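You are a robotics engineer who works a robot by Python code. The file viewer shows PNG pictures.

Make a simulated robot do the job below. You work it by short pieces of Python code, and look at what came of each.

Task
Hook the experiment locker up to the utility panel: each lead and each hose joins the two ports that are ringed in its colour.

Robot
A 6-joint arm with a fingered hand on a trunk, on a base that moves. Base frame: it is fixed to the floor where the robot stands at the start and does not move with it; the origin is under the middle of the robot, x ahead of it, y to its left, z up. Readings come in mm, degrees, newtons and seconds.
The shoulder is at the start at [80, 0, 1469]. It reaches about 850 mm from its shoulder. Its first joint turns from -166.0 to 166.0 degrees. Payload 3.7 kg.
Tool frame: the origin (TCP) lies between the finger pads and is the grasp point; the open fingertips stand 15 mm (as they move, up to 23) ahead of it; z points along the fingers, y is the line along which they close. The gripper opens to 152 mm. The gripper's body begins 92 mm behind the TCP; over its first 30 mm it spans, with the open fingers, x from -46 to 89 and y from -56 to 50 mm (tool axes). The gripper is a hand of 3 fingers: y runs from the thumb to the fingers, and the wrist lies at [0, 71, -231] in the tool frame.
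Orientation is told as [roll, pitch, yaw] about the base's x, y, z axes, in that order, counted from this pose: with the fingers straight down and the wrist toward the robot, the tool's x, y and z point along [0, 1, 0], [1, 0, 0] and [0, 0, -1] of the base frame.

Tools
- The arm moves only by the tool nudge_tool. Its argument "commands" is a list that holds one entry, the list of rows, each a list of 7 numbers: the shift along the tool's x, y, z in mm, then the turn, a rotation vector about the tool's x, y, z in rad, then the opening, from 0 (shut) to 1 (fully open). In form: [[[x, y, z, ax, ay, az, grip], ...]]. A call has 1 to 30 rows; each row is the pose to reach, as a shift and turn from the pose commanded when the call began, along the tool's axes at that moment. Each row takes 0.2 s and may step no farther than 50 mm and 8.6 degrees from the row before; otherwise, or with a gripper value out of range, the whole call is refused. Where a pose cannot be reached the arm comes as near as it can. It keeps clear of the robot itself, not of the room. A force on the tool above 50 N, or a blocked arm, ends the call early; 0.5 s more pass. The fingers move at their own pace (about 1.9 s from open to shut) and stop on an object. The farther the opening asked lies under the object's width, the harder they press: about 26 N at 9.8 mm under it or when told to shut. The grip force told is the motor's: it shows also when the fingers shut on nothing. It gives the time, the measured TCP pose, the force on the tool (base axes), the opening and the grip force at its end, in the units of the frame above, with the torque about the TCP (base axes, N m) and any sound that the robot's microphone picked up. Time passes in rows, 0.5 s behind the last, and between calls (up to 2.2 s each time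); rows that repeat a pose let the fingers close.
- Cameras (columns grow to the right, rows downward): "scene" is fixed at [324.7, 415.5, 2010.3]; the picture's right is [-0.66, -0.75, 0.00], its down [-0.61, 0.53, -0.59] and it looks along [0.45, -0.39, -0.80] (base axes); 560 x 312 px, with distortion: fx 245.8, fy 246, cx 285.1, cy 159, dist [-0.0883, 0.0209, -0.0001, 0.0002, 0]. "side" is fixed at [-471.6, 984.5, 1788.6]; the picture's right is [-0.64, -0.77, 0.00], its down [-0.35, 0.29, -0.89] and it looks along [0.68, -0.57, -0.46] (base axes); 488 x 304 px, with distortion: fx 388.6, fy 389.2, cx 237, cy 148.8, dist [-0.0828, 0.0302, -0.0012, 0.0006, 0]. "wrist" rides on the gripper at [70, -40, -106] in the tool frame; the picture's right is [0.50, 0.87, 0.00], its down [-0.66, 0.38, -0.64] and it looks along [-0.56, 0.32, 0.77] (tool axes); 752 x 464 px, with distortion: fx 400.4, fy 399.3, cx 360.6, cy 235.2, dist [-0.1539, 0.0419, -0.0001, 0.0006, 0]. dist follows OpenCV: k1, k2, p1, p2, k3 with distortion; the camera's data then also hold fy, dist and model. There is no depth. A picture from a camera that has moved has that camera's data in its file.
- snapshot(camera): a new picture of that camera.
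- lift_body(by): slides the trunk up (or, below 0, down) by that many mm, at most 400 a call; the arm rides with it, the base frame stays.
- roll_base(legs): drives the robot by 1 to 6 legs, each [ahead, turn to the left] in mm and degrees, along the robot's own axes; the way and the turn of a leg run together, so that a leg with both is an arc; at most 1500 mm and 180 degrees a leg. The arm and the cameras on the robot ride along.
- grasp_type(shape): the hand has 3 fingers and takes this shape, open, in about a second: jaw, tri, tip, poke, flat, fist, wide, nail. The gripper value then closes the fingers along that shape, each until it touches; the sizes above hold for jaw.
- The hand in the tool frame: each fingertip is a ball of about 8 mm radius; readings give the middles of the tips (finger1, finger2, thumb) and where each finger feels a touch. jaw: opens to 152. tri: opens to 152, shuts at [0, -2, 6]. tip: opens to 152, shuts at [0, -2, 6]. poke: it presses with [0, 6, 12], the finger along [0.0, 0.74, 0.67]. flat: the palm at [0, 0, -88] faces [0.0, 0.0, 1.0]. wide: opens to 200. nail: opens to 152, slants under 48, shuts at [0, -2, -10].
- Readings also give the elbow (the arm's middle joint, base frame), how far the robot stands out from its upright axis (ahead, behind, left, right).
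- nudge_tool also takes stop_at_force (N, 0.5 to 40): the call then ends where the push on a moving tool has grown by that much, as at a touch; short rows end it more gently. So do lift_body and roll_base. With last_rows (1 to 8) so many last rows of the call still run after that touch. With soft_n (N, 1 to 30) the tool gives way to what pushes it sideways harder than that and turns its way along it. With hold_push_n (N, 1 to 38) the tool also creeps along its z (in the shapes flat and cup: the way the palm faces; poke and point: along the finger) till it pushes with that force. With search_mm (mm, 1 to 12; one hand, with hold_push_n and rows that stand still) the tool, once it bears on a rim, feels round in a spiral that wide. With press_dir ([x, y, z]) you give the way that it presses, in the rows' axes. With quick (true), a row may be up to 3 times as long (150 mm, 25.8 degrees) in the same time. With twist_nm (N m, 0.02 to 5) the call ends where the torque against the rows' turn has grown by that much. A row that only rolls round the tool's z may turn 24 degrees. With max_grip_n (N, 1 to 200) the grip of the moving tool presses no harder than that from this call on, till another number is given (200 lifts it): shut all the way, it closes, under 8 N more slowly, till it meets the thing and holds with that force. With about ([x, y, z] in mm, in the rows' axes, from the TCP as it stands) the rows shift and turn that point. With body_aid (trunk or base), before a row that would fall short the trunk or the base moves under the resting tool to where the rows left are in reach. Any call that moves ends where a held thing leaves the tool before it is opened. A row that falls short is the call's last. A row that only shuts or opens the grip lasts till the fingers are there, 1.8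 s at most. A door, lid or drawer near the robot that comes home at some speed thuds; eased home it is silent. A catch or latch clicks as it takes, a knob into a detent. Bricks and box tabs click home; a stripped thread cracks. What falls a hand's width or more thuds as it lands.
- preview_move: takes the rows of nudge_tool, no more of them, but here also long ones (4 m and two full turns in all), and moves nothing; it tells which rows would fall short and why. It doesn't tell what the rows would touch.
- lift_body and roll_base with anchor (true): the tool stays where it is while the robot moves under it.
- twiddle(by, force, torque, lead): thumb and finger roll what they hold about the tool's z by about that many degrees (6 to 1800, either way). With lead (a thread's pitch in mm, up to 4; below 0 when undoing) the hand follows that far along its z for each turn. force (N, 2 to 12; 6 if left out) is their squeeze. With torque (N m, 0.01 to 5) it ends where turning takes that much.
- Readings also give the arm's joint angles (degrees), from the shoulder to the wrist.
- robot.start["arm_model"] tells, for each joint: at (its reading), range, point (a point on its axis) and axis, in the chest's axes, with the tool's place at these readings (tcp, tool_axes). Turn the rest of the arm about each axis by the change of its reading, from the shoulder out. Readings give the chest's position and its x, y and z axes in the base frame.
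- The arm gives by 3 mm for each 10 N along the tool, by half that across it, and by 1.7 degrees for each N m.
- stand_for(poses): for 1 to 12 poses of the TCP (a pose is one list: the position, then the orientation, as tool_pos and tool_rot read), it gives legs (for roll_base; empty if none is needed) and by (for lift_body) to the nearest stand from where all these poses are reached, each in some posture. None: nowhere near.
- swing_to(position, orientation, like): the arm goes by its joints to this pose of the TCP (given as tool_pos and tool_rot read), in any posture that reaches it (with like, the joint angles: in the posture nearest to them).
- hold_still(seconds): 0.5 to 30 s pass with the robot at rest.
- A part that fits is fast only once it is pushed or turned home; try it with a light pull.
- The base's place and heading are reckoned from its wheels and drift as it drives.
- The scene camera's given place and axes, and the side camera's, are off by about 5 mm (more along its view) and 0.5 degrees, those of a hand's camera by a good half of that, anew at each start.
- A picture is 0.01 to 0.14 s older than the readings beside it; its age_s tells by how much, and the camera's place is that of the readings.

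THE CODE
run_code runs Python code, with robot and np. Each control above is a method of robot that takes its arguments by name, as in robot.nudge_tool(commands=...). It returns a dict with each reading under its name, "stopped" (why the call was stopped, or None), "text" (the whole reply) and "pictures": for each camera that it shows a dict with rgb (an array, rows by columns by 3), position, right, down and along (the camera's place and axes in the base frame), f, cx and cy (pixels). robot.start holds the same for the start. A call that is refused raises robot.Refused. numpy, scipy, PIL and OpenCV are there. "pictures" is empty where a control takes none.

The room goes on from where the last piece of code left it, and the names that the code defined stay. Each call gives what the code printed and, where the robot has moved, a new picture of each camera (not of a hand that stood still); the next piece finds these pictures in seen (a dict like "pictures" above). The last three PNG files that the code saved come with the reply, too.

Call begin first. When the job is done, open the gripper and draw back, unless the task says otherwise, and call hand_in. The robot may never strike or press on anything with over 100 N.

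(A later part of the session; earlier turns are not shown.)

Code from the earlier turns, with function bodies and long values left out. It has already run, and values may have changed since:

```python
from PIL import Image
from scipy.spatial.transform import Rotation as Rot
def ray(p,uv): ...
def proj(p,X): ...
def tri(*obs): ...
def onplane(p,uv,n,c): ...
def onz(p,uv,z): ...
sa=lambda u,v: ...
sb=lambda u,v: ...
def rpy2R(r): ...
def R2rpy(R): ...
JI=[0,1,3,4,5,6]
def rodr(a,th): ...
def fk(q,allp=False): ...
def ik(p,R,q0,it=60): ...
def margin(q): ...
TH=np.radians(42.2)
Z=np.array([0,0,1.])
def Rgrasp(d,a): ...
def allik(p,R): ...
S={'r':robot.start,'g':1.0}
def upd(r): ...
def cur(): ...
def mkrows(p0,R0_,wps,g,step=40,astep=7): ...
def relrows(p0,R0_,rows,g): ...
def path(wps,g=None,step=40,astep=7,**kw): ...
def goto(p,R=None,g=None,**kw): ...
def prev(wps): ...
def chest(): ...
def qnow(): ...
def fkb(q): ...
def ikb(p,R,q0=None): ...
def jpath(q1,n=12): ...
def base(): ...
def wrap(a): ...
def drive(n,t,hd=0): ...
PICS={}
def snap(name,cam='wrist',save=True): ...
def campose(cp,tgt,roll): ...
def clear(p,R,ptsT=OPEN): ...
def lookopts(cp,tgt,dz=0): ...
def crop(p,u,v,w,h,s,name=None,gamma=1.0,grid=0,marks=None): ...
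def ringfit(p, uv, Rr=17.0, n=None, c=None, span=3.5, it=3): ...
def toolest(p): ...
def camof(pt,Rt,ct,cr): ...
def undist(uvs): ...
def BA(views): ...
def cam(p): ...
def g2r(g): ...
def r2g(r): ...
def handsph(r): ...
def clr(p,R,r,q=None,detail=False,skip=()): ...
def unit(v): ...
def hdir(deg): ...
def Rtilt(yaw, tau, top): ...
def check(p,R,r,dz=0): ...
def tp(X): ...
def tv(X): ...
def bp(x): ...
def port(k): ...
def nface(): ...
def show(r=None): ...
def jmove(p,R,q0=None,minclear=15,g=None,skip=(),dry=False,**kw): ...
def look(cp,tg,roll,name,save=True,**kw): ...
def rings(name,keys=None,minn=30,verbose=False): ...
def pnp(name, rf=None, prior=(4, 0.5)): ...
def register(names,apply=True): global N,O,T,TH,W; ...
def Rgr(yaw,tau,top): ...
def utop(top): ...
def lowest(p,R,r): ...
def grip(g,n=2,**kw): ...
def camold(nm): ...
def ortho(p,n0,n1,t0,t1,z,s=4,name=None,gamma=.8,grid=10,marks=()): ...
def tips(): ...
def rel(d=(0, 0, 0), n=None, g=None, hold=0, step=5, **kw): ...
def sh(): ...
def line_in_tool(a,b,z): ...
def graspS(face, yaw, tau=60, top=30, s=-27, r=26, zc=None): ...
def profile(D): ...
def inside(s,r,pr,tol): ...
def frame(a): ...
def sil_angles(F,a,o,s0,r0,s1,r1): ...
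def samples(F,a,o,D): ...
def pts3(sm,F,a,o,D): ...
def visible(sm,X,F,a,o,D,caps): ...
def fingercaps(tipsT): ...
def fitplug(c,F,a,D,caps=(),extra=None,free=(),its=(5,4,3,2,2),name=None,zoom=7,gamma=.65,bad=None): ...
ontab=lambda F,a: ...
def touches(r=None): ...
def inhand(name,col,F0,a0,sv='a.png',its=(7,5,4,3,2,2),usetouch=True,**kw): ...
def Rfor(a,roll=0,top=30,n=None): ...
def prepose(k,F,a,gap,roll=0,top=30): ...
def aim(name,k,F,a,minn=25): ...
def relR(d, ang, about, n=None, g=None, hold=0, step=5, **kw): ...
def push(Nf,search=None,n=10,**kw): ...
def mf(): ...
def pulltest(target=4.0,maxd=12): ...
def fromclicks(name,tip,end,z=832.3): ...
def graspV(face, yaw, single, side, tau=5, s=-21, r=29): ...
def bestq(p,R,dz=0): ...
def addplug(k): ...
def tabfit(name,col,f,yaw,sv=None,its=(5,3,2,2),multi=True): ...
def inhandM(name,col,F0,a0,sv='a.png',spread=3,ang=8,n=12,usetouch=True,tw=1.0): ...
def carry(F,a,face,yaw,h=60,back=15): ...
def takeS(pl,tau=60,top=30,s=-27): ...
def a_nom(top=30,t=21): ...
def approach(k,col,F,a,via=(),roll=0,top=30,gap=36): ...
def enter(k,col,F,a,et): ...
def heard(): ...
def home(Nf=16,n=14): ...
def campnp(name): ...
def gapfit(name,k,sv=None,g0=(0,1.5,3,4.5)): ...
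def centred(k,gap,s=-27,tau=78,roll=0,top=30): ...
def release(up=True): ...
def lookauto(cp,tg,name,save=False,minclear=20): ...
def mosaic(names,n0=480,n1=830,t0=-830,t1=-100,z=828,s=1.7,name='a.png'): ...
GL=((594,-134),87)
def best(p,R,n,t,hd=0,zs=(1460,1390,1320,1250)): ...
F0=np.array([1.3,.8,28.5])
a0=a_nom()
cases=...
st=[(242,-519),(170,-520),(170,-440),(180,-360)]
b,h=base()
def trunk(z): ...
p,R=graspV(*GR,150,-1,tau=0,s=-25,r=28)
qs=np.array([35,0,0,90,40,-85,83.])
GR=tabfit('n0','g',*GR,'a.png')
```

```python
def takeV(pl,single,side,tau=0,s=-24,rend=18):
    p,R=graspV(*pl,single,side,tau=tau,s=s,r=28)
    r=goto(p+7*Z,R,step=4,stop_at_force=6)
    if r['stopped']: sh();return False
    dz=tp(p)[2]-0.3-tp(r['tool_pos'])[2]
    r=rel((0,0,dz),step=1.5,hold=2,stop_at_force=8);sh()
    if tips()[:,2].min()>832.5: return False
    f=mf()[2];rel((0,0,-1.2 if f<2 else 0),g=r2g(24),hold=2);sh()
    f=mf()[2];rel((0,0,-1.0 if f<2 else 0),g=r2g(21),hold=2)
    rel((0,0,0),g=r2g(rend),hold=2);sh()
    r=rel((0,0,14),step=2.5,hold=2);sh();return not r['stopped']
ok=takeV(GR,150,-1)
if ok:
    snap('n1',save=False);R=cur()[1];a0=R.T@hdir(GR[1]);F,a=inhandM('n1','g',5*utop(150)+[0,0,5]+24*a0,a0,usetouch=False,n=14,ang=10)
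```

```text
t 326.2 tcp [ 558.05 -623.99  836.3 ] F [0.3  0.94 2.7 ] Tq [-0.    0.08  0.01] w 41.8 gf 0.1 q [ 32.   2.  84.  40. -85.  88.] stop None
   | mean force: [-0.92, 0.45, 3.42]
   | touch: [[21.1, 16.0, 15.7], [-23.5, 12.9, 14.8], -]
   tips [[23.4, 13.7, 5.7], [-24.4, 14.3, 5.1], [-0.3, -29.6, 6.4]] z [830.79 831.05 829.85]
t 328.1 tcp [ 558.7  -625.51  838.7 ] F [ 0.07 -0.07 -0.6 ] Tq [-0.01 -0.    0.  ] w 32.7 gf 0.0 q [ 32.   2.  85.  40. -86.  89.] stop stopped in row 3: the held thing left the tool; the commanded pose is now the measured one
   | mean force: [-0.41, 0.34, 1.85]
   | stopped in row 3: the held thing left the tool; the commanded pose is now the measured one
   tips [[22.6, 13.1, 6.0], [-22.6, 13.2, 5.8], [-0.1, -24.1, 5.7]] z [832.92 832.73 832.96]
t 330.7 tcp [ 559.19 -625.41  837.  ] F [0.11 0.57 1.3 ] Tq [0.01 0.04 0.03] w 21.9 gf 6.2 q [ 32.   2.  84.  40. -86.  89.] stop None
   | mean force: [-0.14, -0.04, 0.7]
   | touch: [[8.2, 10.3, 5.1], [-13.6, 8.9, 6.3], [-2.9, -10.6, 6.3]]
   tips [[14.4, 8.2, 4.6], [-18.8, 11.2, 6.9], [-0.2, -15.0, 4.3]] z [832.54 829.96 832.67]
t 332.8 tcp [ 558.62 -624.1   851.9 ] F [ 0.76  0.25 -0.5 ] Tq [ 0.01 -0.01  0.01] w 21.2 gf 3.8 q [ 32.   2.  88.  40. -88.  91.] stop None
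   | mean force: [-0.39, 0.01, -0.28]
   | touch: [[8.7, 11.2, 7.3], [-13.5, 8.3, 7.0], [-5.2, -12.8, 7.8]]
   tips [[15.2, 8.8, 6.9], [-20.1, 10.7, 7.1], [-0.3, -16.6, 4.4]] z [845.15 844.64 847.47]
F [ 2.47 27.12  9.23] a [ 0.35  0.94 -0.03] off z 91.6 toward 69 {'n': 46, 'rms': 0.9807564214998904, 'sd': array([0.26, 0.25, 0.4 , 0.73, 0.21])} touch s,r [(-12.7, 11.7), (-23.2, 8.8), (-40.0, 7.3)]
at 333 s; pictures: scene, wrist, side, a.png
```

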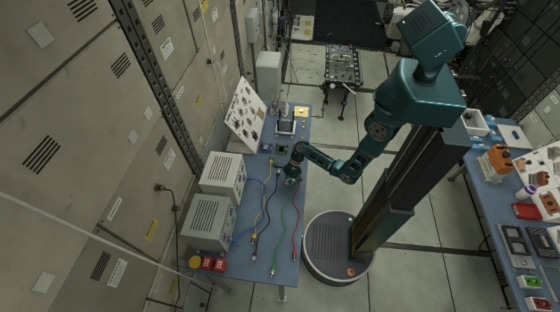

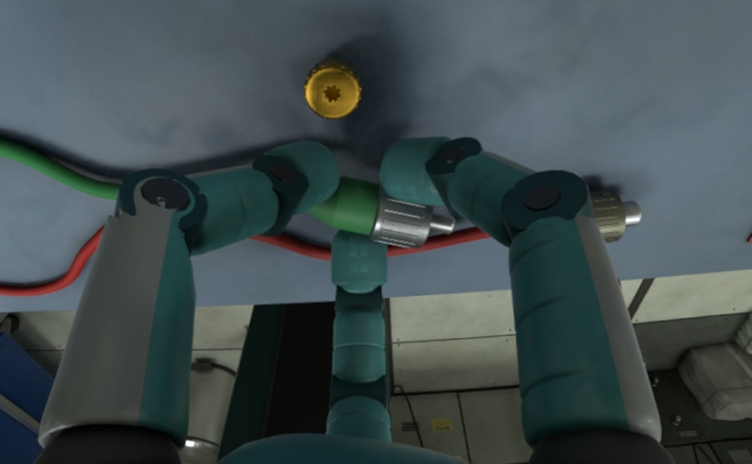

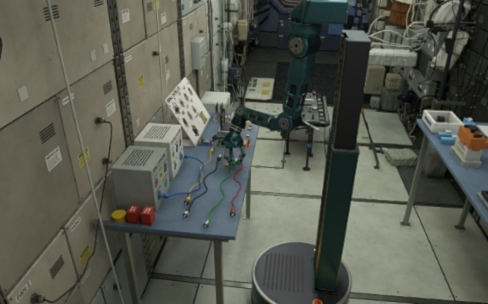

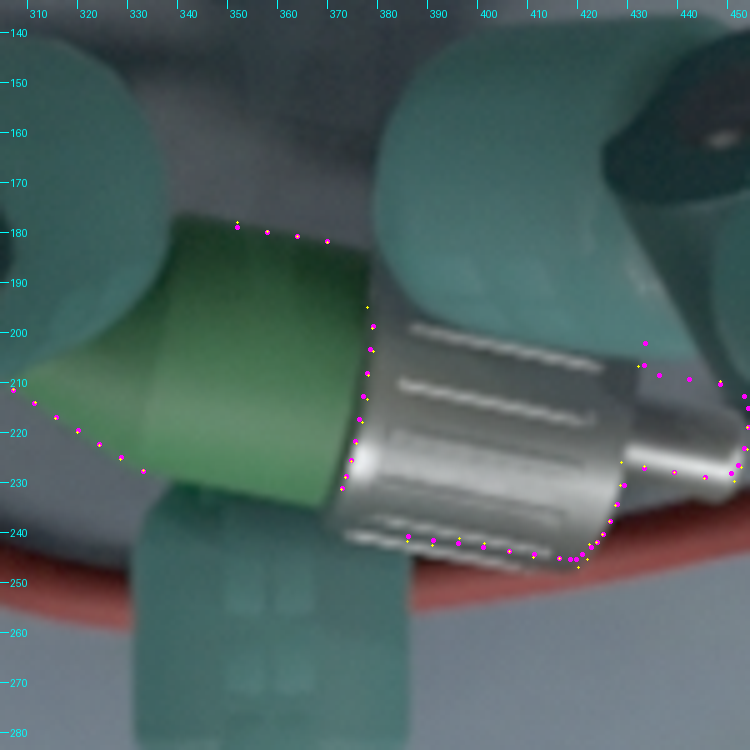

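```python
grip(r2g(16),2);sh()
p1,R1,r=carry(F,a,(622,-550),-55,h=40,back=0)
if not r['stopped']:
    dz=837.5-tp(r['tool_pos'])[2];rel((0,0,dz),step=2,hold=1,stop_at_force=5);sh()
    grip(r2g(29),3);rel((0,0,30),step=8);rel((0,0,40),step=20);show()
    snap('n2',save=False);ortho('n2',520,700,-660,-440,832,4,'a.png')
```

```text
t 334.1 tcp [ 558.55 -624.03  851.8 ] F [-0.65  0.32 -0.5 ] Tq [0.01 0.01 0.  ] w 18.5 gf 8.8 q [ 32.   2.  88.  40. -88.  91.] stop None
   | mean force: [-0.12, 0.18, -0.12]
   | touch: [[6.9, 9.3, 5.7], [-14.3, 9.5, 7.1], [-2.2, -7.9, 5.2]]
   tips [[12.6, 7.0, 4.6], [-19.0, 11.4, 6.8], [-0.9, -12.8, 3.6]] z [847.32 844.85 848.17]
[  10.77   14.58    0.     69.69   36.23 -101.37   65.67] 0.00013822559334006137 [  10.77   13.42    0.     80.15   37.74 -108.81   71.47] 5.955090258744627e-05 {'table': (5.5, 17)}
t 338.2 tcp [ 615.13 -526.5   849.  ] F [ 0.57 -0.11 -0.8 ] Tq [-0.02  0.03  0.03] w 13.1 gf 1.0 q [  11.   15.   70.   36. -102.   66.] stop None
   | touch: [[8.7, 9.5, 6.9], [-12.7, 9.7, 8.9], [-2.1, -10.6, 11.1]]
   tips [[16.0, 8.3, 7.4], [-18.2, 10.6, 7.9], [-0.3, -14.6, 6.6]] z [841.71 840.9  842.45]
t 340.0 tcp [ 612.39 -525.66  844.5 ] F [ 0.65 -0.18 -0.5 ] Tq [0.02 0.04 0.02] w 14.6 gf 0.9 q [  11.   15.   69.   36. -101.   65.] stop stopped in row 6: the force on the tool changed by as much as was asked; the commanded pose now lies on the row's line, as far along as the tool got
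   | touch: [[9.6, 10.0, 5.6], [-12.0, 10.8, 8.4], [-1.8, -10.0, 11.0]]
   | stopped in row 6: the force on the tool changed by as much as was asked; the commanded pose now lies on the row's line, as far along as the tool got
   tips [[16.0, 8.3, 7.4], [-18.2, 10.6, 7.9], [-0.3, -14.6, 6.6]] z [837.2  836.39 837.97]
t 343.5 tcp [ 612.36 -525.1   915.9 ] F [0.21 0.08 0.5 ] Tq [ 0.   -0.01  0.01] w 41.9 gf 0.0 q [  11.   13.   87.   40. -114.   76.] stop None
at 343 s; pictures: scene, wrist, side, a.png
```

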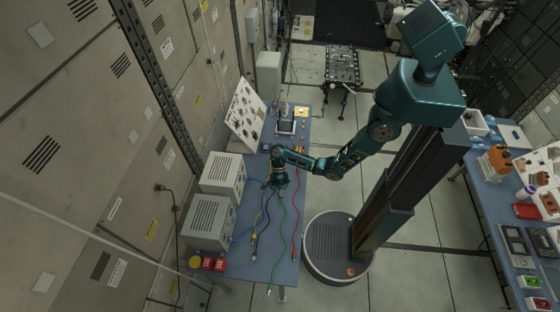

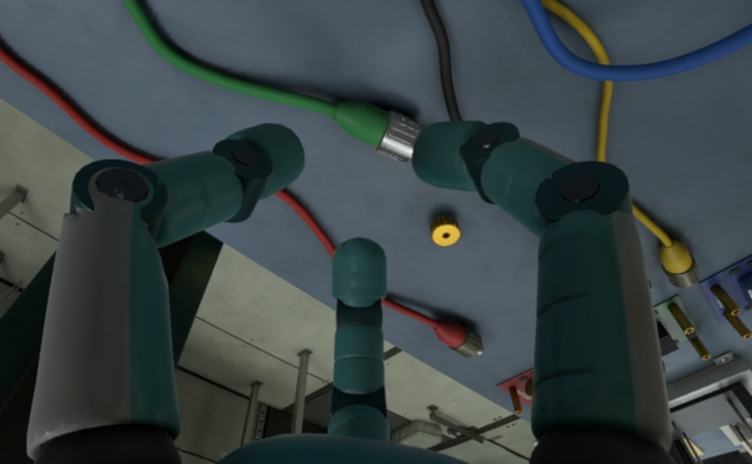

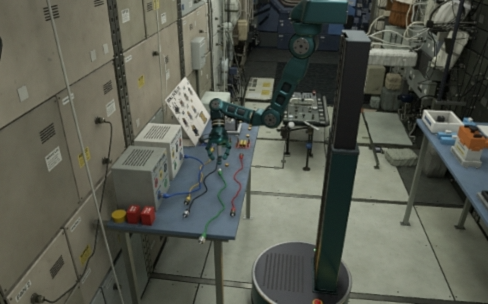

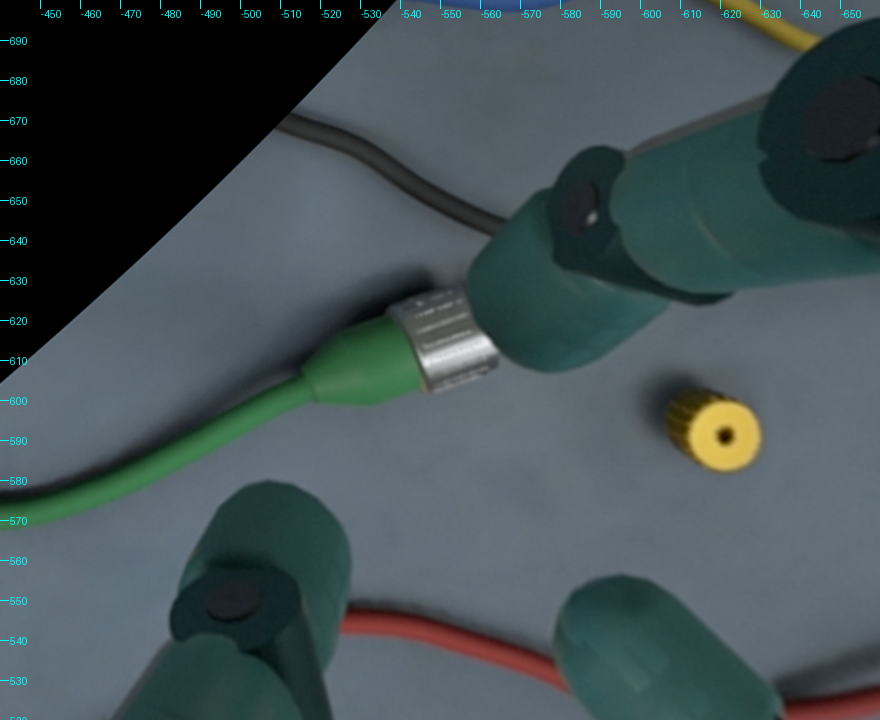

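```python
GR=tabfit('n2','g',(620.5,-560),-70)
im=Image.fromarray(seen['scene']['rgb']).crop((220,220,320,312)).resize((800,736),Image.BICUBIC);im.save('a.png')
im=Image.fromarray(seen['side']['rgb']).crop((160,170,260,262)).resize((800,736),Image.BICUBIC);im.save('b.png')
```

```text
g [ 619.06 -558.45  832.38] -71.1 pitch -3.4 81 0.94
at 343 s; pictures: a.png, b.png
```

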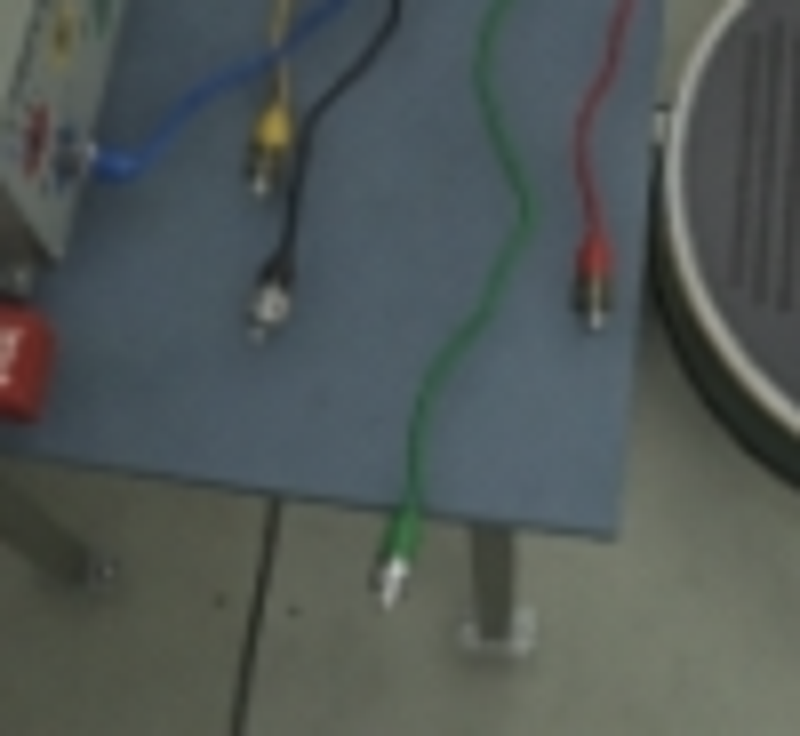

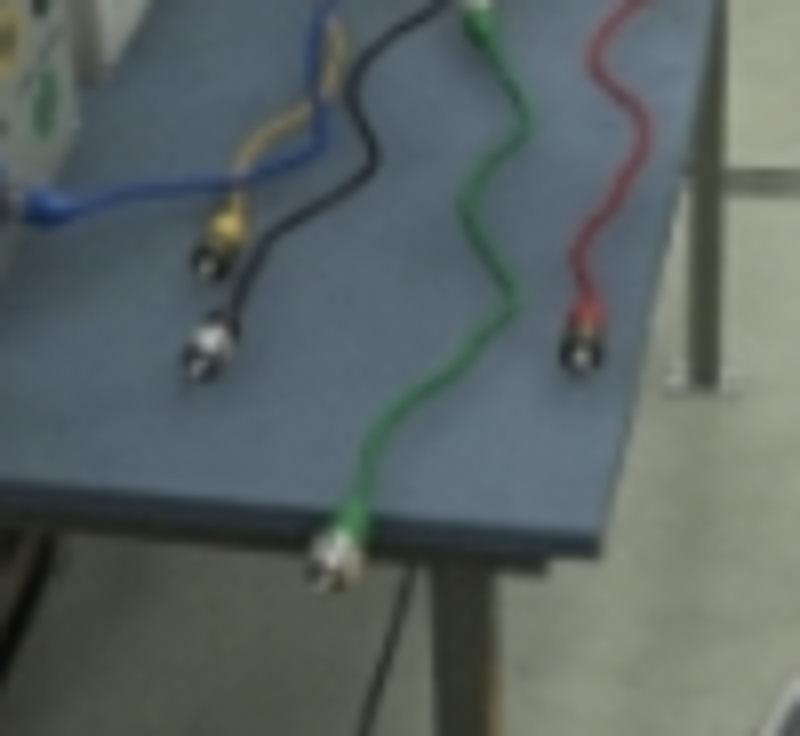

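```python
def hoverS(pl,col,tau=60,top=30,qs=None,h=60,minclear=20):
    p,R=graspS(*pl,tau=tau,top=top,r=27);bq=bestq(p,R);print('grasp',bq,clr(p,R,27,detail=True))
    if qs is None: qs=np.zeros(7);qs[JI]=bq[1]
    if abs(S['g']-r2g(27))>1e-3: grip(r2g(27))
    r=jmove(p+h*Z,R,np.array(qs,float),minclear=minclear);show()
    goto(p+17*Z,R,step=12);show()
    snap('hv',save=False);return tabfit('hv',col,*pl,'a.png')
p,R=graspS(*GR,r=27);print([bestq(p,R,dz) for dz in (0,-40)],[bestq(p+50*Z,R,dz) for dz in (0,-40)])
GR=hoverS(GR,'g',h=50)
```

```text
[(5, [-31, 0, 70, 128, 50, -10]), (11, [-31, -3, 83, -46, -56, 161])] [(13, [-31, -3, 85, -45, -58, 159]), (20, [-31, -4, 96, -42, -64, 152])]
grasp (5, [-31, 0, 70, 128, 50, -10]) {'table': (-0.4, 15)}
Traceback (most recent call last):
  File "code77", line 10, in <module>
    GR=hoverS(GR,'g',h=50)
  File "code77", line 6, in hoverS
    r=jmove(p+h*Z,R,np.array(qs,float),minclear=minclear);show()
  File "code20", line 18, in jmove
    q,e=ikb(p,R,q0);assert e<1.5,('ik',e,q)
                           ^^^^^
AssertionError: ('ik', np.float64(14.749550621864424), array([-30.82,  -3.11,   0.  ,  85.35, 134.7 ,  55.  , -20.91]))
at 344 s; pictures: scene, wrist, side
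```

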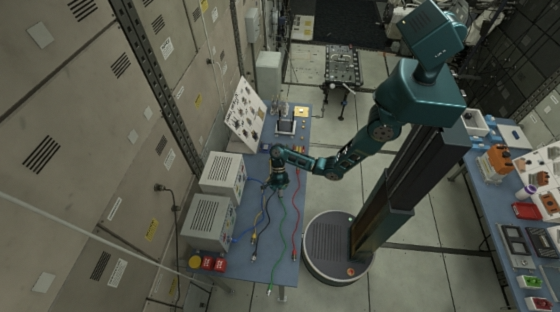

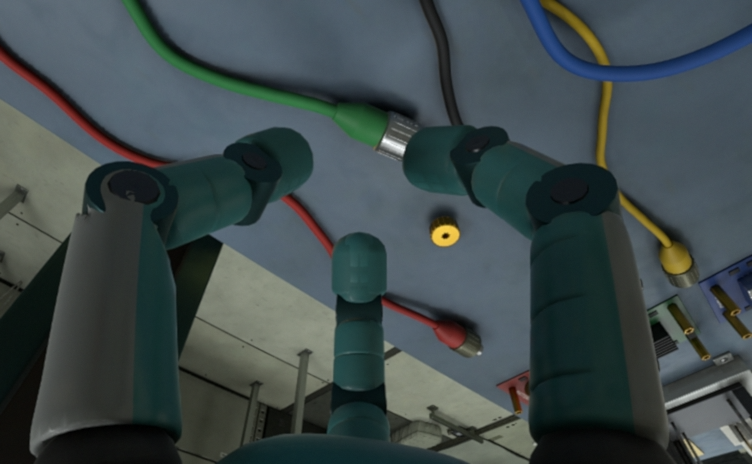

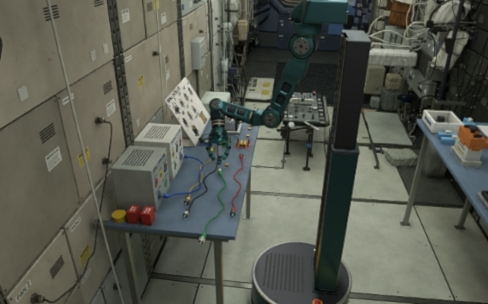

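```python
def bestq(p,R,dz=0):
    c,Rc=chest();s=allik(Rc.T@(p-c-dz*Z),Rc.T@R);s=[q for q in s if q[1]>-19 and q[5]<5]
    return (lambda q:(round(margin(q)),np.round(q[JI]).astype(int).tolist()))(max(s,key=margin)) if s else None
p,R=graspS(*GR,r=27);print(bestq(p,R,-60),bestq(p+120*Z,R))
qs=np.array([-31,-4,0,100,-42,-64,152.])
jmove(p+120*Z,R,qs,minclear=30);show()
trunk(1400)
GR=hoverS(GR,'g',h=45,qs=qs)
```

```text
(15, [-31, -4, 88, -44, -59, 157]) (25, [-31, -5, 102, -40, -69, 147])
t 348.2 tcp [ 611.62 -534.77  965.1 ] F [-0.04  0.71 -0.5 ] Tq [-0.03 -0.    0.02] w 36.9 gf 0.1 q [-31.  -5. 101. -41. -68. 149.] stop None
t 349.4 tcp [ 611.23 -534.16  905.5 ] F [-0.84 -0.19  0.1 ] Tq [ 0.02 -0.01  0.02] w 36.9 gf 0.1 q [-31.  -5. 101. -41. -68. 149.] stop None
grasp (14, [-31, -3, 87, -45, -59, 158]) {'table': (-0.4, 15)}
t 350.1 tcp [ 609.96 -535.57  892.1 ] F [-0.03  0.56 -0.1 ] Tq [-0.01  0.01  0.03] w 36.9 gf 0.1 q [-31.  -5.  98. -41. -66. 150.] stop None
t 351.1 tcp [ 610.47 -532.    862.6 ] F [ 0.67  0.6  -0.1 ] Tq [-0.01  0.01 -0.01] w 36.9 gf 0.2 q [-31.  -4.  90. -44. -61. 156.] stop None
g [ 619.52 -555.15  832.27] -70.8 pitch -3.0 81 0.98
at 351 s; pictures: scene, wrist, side, a.png
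```

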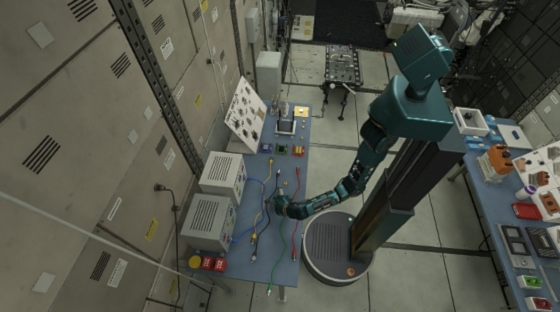

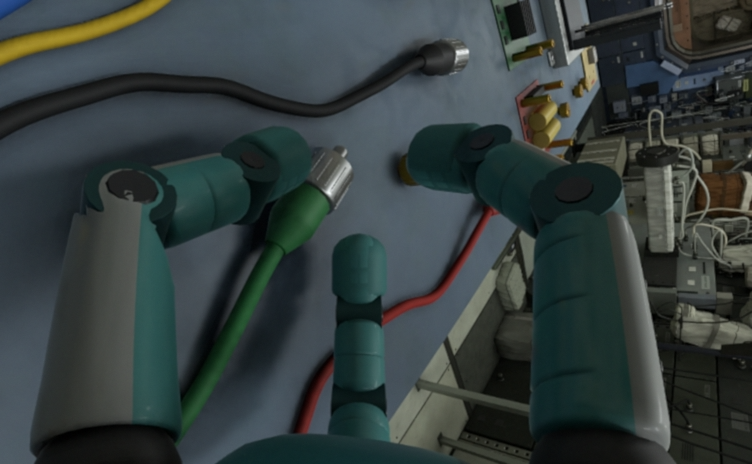

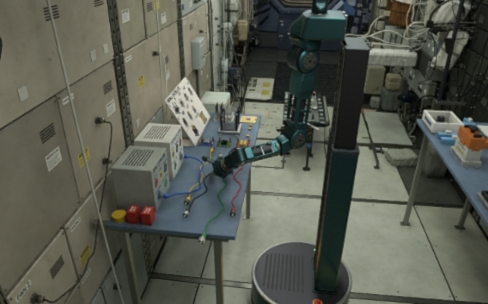

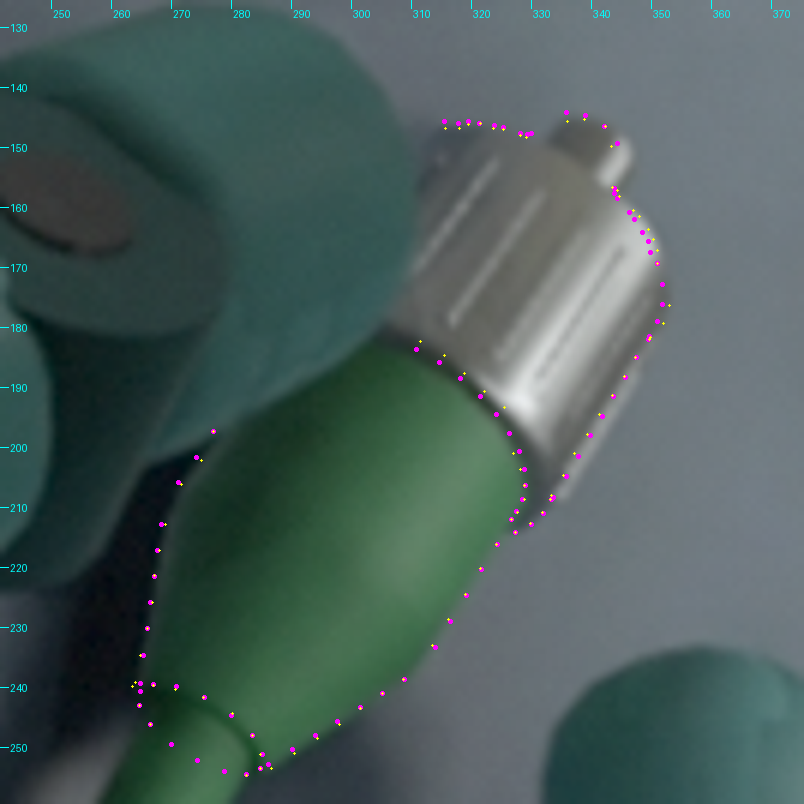

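```python
GR=((619.4,-556.5),-71)
ok=takeS(GR)
if ok:
    snap('k4',save=False);a0=a_nom();F,a=inhandM('k4','g',-8.5*utop(30)+[0,0,4.8]+26*a0,a0,n=6,ang=5)
```

```text
t 354.0 tcp [ 612.93 -534.2   844.2 ] F [ 0.05 -0.99  2.5 ] Tq [-0.   -0.05  0.  ] w 37.1 gf 0.0 q [-31.  -3.  85. -45. -58. 158.] stop None
   | mean force: [0.86, 0.37, 1.65]
   | touch: [-, [-32.2, 13.1, 10.4], [-4.2, -29.0, 16.5]]
   tips [[23.7, 14.4, 5.0], [-24.0, 14.1, 6.0], [0.1, -27.4, 5.9]] z [865.72 829.36 829.4 ]
t 355.1 tcp [ 612.62 -534.86  841.6 ] F [ 0.04  0.64 -0.1 ] Tq [ 0.01 -0.01 -0.02] w 30.1 gf 3.4 q [-31.  -3.  85. -45. -57. 159.] stop None
   | mean force: [0.27, -0.31, 0.41]
   | touch: [-, [-13.6, 3.5, 3.9], [-2.4, -14.7, 5.4]]
   tips [[13.4, 7.2, 2.8], [-15.8, 9.2, 4.1], [-0.3, -20.9, 5.0]] z [853.37 831.72 829.78]
t 357.3 tcp [ 612.82 -534.64  841.8 ] F [-0.59 -0.81  1.6 ] Tq [-0.07 -0.02  0.04] w 24.0 gf 12.4 q [-31.  -3.  85. -45. -57. 159.] stop None
   | mean force: [0.1, -0.01, 0.32]
   | touch: [[5.4, 1.8, 8.9], [-13.6, 4.9, 4.9], [-3.2, -13.3, 5.2]]
   tips [[7.6, 4.5, 1.1], [-15.4, 9.7, 4.8], [-0.7, -19.0, 5.9]] z [848.92 832.1  830.05]
t 362.4 tcp [ 611.45 -535.56  881.1 ] F [-0.62 -0.25  0.2 ] Tq [-0.03 -0.03  0.  ] w 23.7 gf 18.5 q [-31.  -4.  95. -42. -64. 152.] stop None
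   | mean force: [0.07, 0.01, -0.73]
   | touch: [[2.2, 0.1, 4.8], [-11.8, 4.0, 4.0], [-2.3, -15.2, 5.5]]
   tips [[5.7, 3.9, 0.9], [-14.3, 7.5, 4.6], [-0.7, -19.0, 5.9]] z [886.63 871.39 869.31]
F [ 1.84 -0.61 27.69] a [0.31 0.2  0.93] off z 21.5 toward 34 {'n': 39, 'rms': 0.5635989411500668, 'sd': array([0.2 , 0.11, 0.43, 0.38, 0.18])} touch s,r [(-21.0, 9.1), (-25.3, 11.4), (-24.9, 10.2)]
at 362 s; pictures: scene, wrist, side, a.png
```

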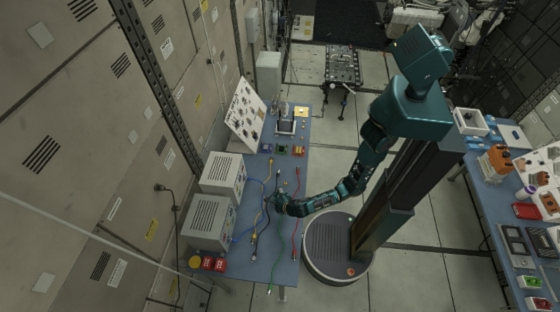

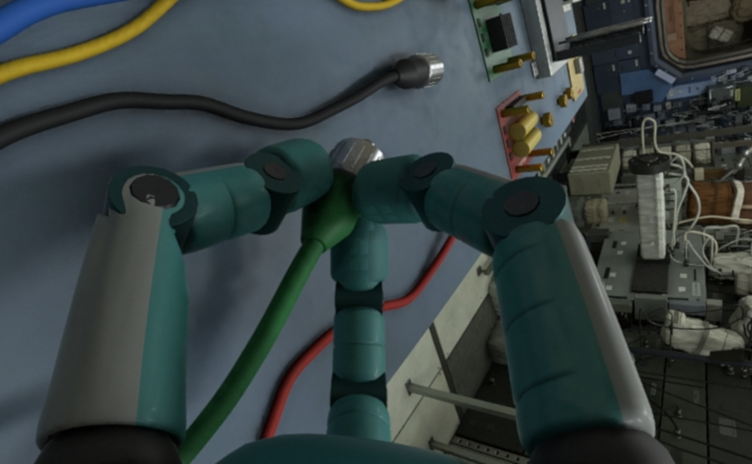

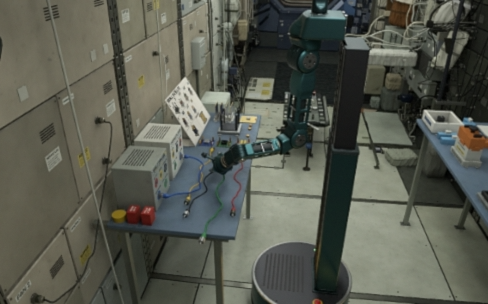

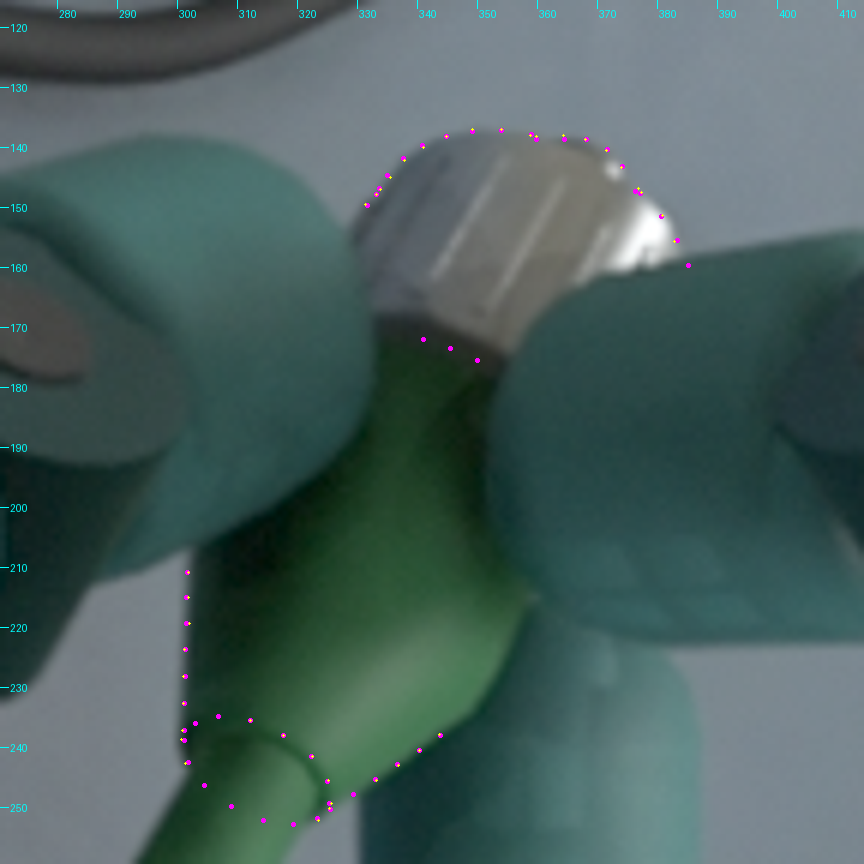

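```python
def slerp(Ra,Rb,f): return Ra@Rot.from_rotvec(Rot.from_matrix(Ra.T@Rb).as_rotvec()*f).as_matrix()
def checkpath(wps,r=20):
    p0,Rc=cur();q=qnow();worst=999;wm=999;dq=0
    for p,R in mkrows(p0,Rc,wps,0,15,6):
        q2,e=ikb(p,R,q);assert e<1,('unreachable',tp(p),q2);dq=max(dq,np.abs(q2-q).max());q=q2;c=clr(p,R,r,q);wm=min(wm,margin(q),q[1]+19)
        if c<worst:worst=c;wd=(tp(p),clr(p,R,r,q,True))
    print('path clear',worst,wd,'margin',round(wm),'max step',round(dq),'end',np.round(q[JI]));return worst
p0,Rc=cur();p,R=prepose('Lg',F,a,50)
via=[(bp([635,-570,900]),Rc),(bp([690,-545,908]),slerp(Rc,R,.5))]
checkpath(via+[(p,R)])
F,a,et=approach('Lg','g',F,a,via=via)
```

```text
path clear 34.5 (array([ 743.34, -506.25,  881.12]), {'table': (34.5, 15)}) margin 9 max step 12 end [ 11.  -0.  85.  52. -60.   8.]
at port [  8.93   8.21   0.    74.84  52.52 -57.41   7.78] 0.0 {'table': (34.5, 15), 'locker': (4.8, 8)}
t 367.3 tcp [ 758.2  -503.73  881.9 ] F [ 0.39 -0.62  0.2 ] Tq [-0.01 -0.03 -0.06] w 25.0 gf 18.5 q [ 10.   2.  82.  52. -58.   8.] stop None
   | touch: [[2.3, -0.9, 5.2], [-11.2, 4.5, 3.7], [-2.4, -15.0, 3.8]]
   tips [[7.1, 4.2, 1.4], [-14.3, 7.5, 4.6], [-0.7, -19.0, 5.9]] z [889.06 871.98 870.57]
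F [ 0.89 -0.31 26.91] a [0.29 0.23 0.93] off z 21.8 toward 38 {'n': 40, 'rms': 0.9522407124968445, 'sd': array([0.23, 0.13, 0.47, 0.4 , 0.21])} touch s,r [(-19.9, 8.9), (-24.0, 11.6), (-25.8, 9.7)]
rings ['Lg', 'Lk', 'Lr', 'Ly'] corr [ 0.49  0.24  0.95  0.11  0.16 -0.06] 
 face->port [36.18 -1.18 -0.88]  tip->port [26.19 -0.85 -0.88]  turn needed [ 0.   -0.01  2.1 ]
F [ 1.06 -0.11 26.49] a [0.29 0.24 0.93] off z 21.9 toward 39 {'n': 43, 'rms': 0.9675720721215286, 'sd': array([0.19, 0.14, 0.43, 0.39, 0.22])} touch s,r [(-19.2, 9.1), (-23.9, 11.7), (-24.7, 9.2)]
rings ['Lg', 'Lk', 'Ly'] corr [-0.11  0.38  0.68  0.05  0.17 -0.08] 
 face->port [16.66 -0.16  0.14]  tip->port [ 6.66 -0.18  0.11]  turn needed [-0.    0.17  0.13]
at 369 s; pictures: scene, wrist, side, a.png
```

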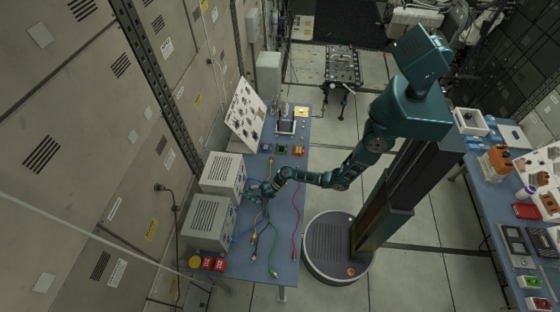

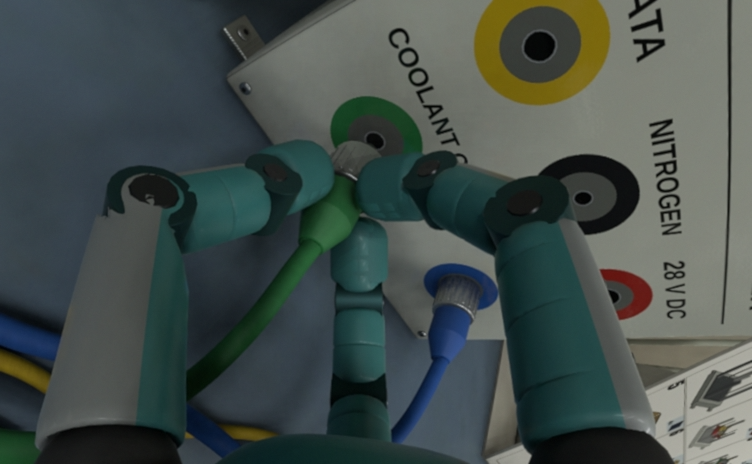

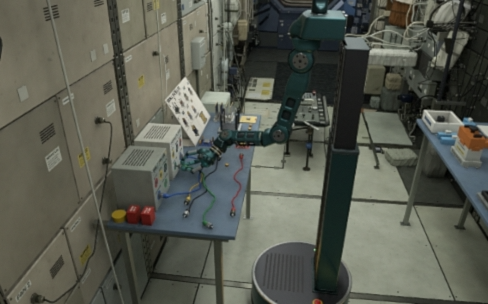

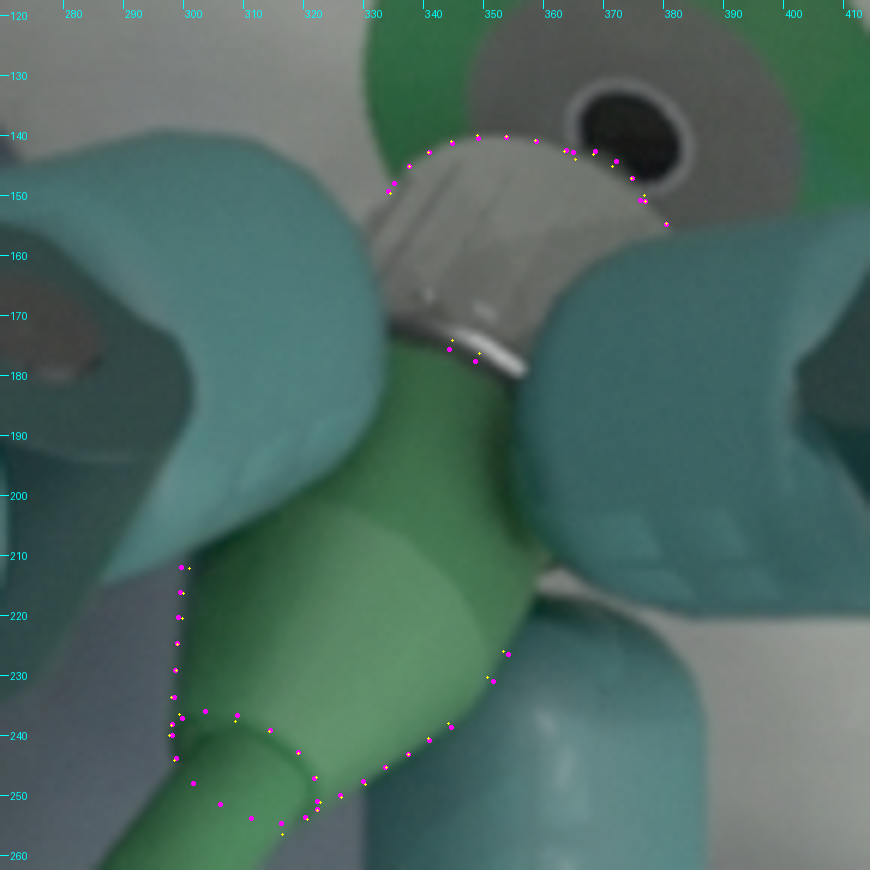

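```python
F,a,e=enter('Lg','g',F,a,et)
if e[0]<8.2:
    push(14,n=14);sh();h=heard()
    snap('i4',save=False);crop(PICS['i4'],350,190,130,150,6,'b.png',0.6,10)
```

```text
rings ['Lg', 'Lk', 'Ly'] corr [ 0.45  0.28  0.34  0.    0.17 -0.07] 
 face->port [12.71  0.21  0.63]  tip->port [2.71 0.19 0.6 ]  turn needed [-0.    0.18  0.13]
rings ['Lg', 'Lk', 'Ly'] corr [ 0.44  0.17  0.45 -0.    0.19 -0.07] 
 face->port [12.52  0.09  0.76]  tip->port [2.52 0.07 0.74]  turn needed [-0.    0.13  0.13]
t 373.7 tcp [ 784.49 -506.6   880.1 ] F [-8.13 -0.24  1.2 ] Tq [-0.    0.01 -0.03] w 24.8 gf 26.4 q [ 10.   8.  74.  54. -60.   4.] stop None
   | mean force: [-4.62, -4.24, 0.65]
   | touch: [[1.4, -0.9, 5.8], [-12.9, 3.7, 5.9], [-2.4, -14.0, 6.0]]
   tips [[4.2, 2.1, -0.5], [-15.2, 7.5, 4.7], [-0.8, -19.3, 5.1]] z [884.65 869.37 868.9 ]
F [-0.87 -1.2  26.69] a [0.28 0.23 0.93] off z 21.2 toward 39 {'n': 41, 'rms': 0.918600097002635, 'sd': array([0.2 , 0.14, 0.44, 0.4 , 0.23])} touch s,r [(-18.8, 9.4), (-21.7, 11.5), (-22.6, 9.1)]
rings ['Lk', 'Ly'] corr [-0.12  0.46  0.08  0.07 -0.06 -0.13] 
 face->port [11.91 -0.1   3.09]  tip->port [ 1.91 -0.14  3.19]  turn needed [ 0.   -0.58 -0.03]
at 374 s; pictures: scene, wrist, side, a.png
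```

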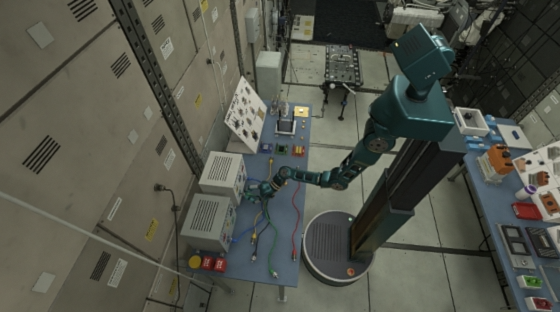

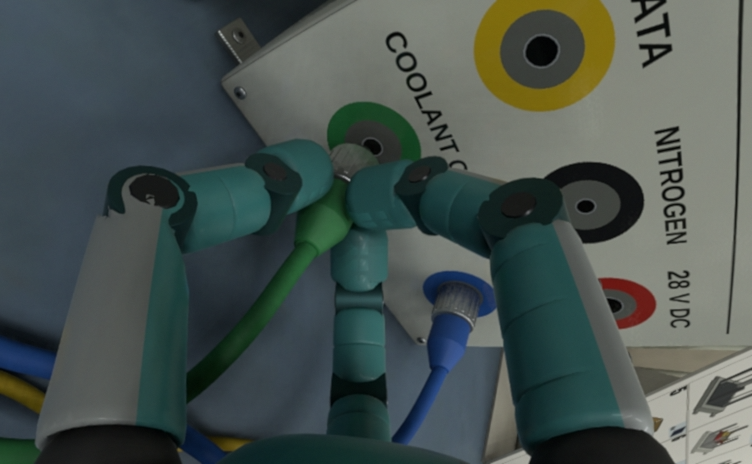

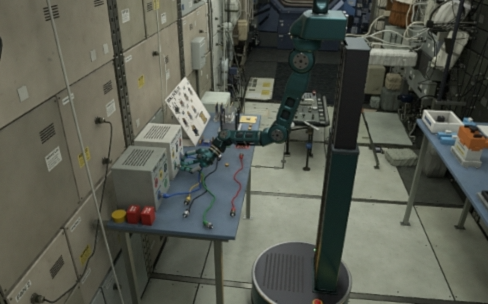

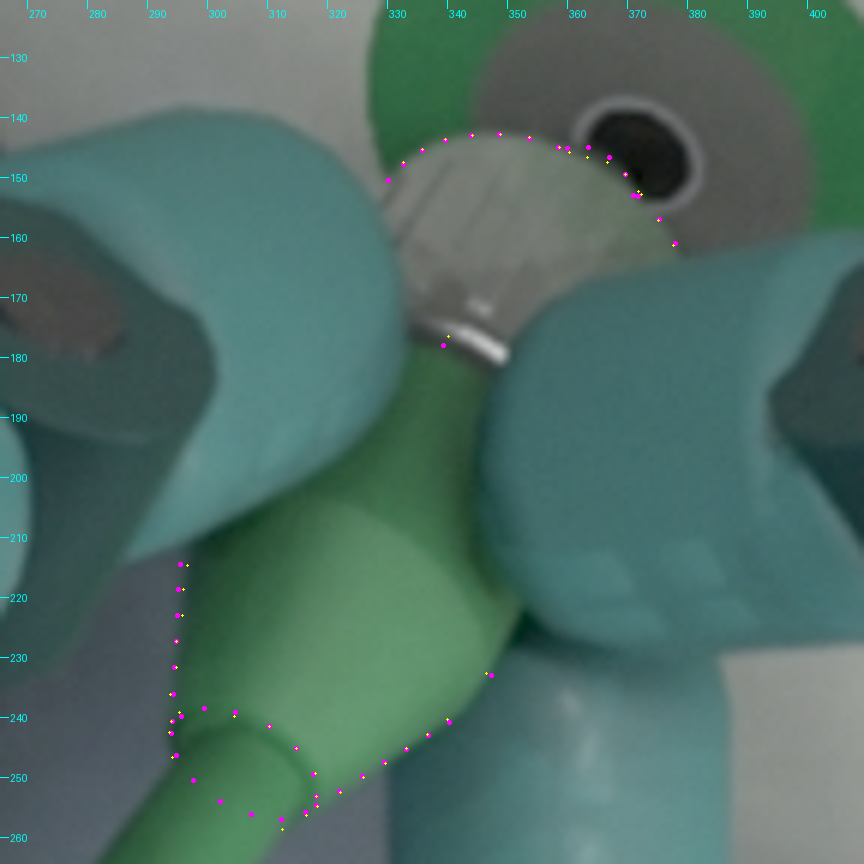

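```python
rel((-7,0,0),step=1.5,hold=2);sh()
snap('i1',save=False);F,a=inhand('i1','g',F,a,its=(4,3,2,2));e,et,ang=aim('i1','Lg',F,a)
c=cam('i1');p,R=cur();print('view ray',tv(unit(p+R@F-c['position'])))
crop(PICS['i1'],355,160,90,90,10,'b.png',0.6,10)
```

```text
t 375.2 tcp [ 781.01 -505.23  880.4 ] F [-0.19 -0.36  0.2 ] Tq [-0.01 -0.03 -0.02] w 23.2 gf 18.0 q [ 10.   7.  75.  54. -60.   4.] stop None
   | mean force: [0.07, 0.45, -0.26]
   | touch: [[0.3, -2.0, 4.1], [-12.6, 4.4, 4.5], [-2.3, -14.7, 4.3]]
   tips [[2.3, 1.9, -1.4], [-15.2, 7.5, 4.7], [-0.8, -19.3, 5.1]] z [883.64 869.71 869.15]
F [-0.7  -1.33 27.57] a [0.28 0.22 0.93] off z 21.2 toward 38 {'n': 43, 'rms': 0.8686721773741105, 'sd': array([0.21, 0.13, 0.44, 0.37, 0.2 ])} touch s,r [(-21.7, 8.9), (-23.6, 12.3), (-25.1, 9.5)]
rings ['Lg', 'Lk', 'Ly'] corr [-0.27 -0.04  0.08  0.08  0.21 -0.05] 
 face->port [14.28 -0.93  3.11]  tip->port [ 4.28 -1.02  3.21]  turn needed [ 0.   -0.58 -0.26]
view ray [ 0.74 -0.37 -0.57]
at 375 s; pictures: scene, wrist, side, a.png, b.png
```

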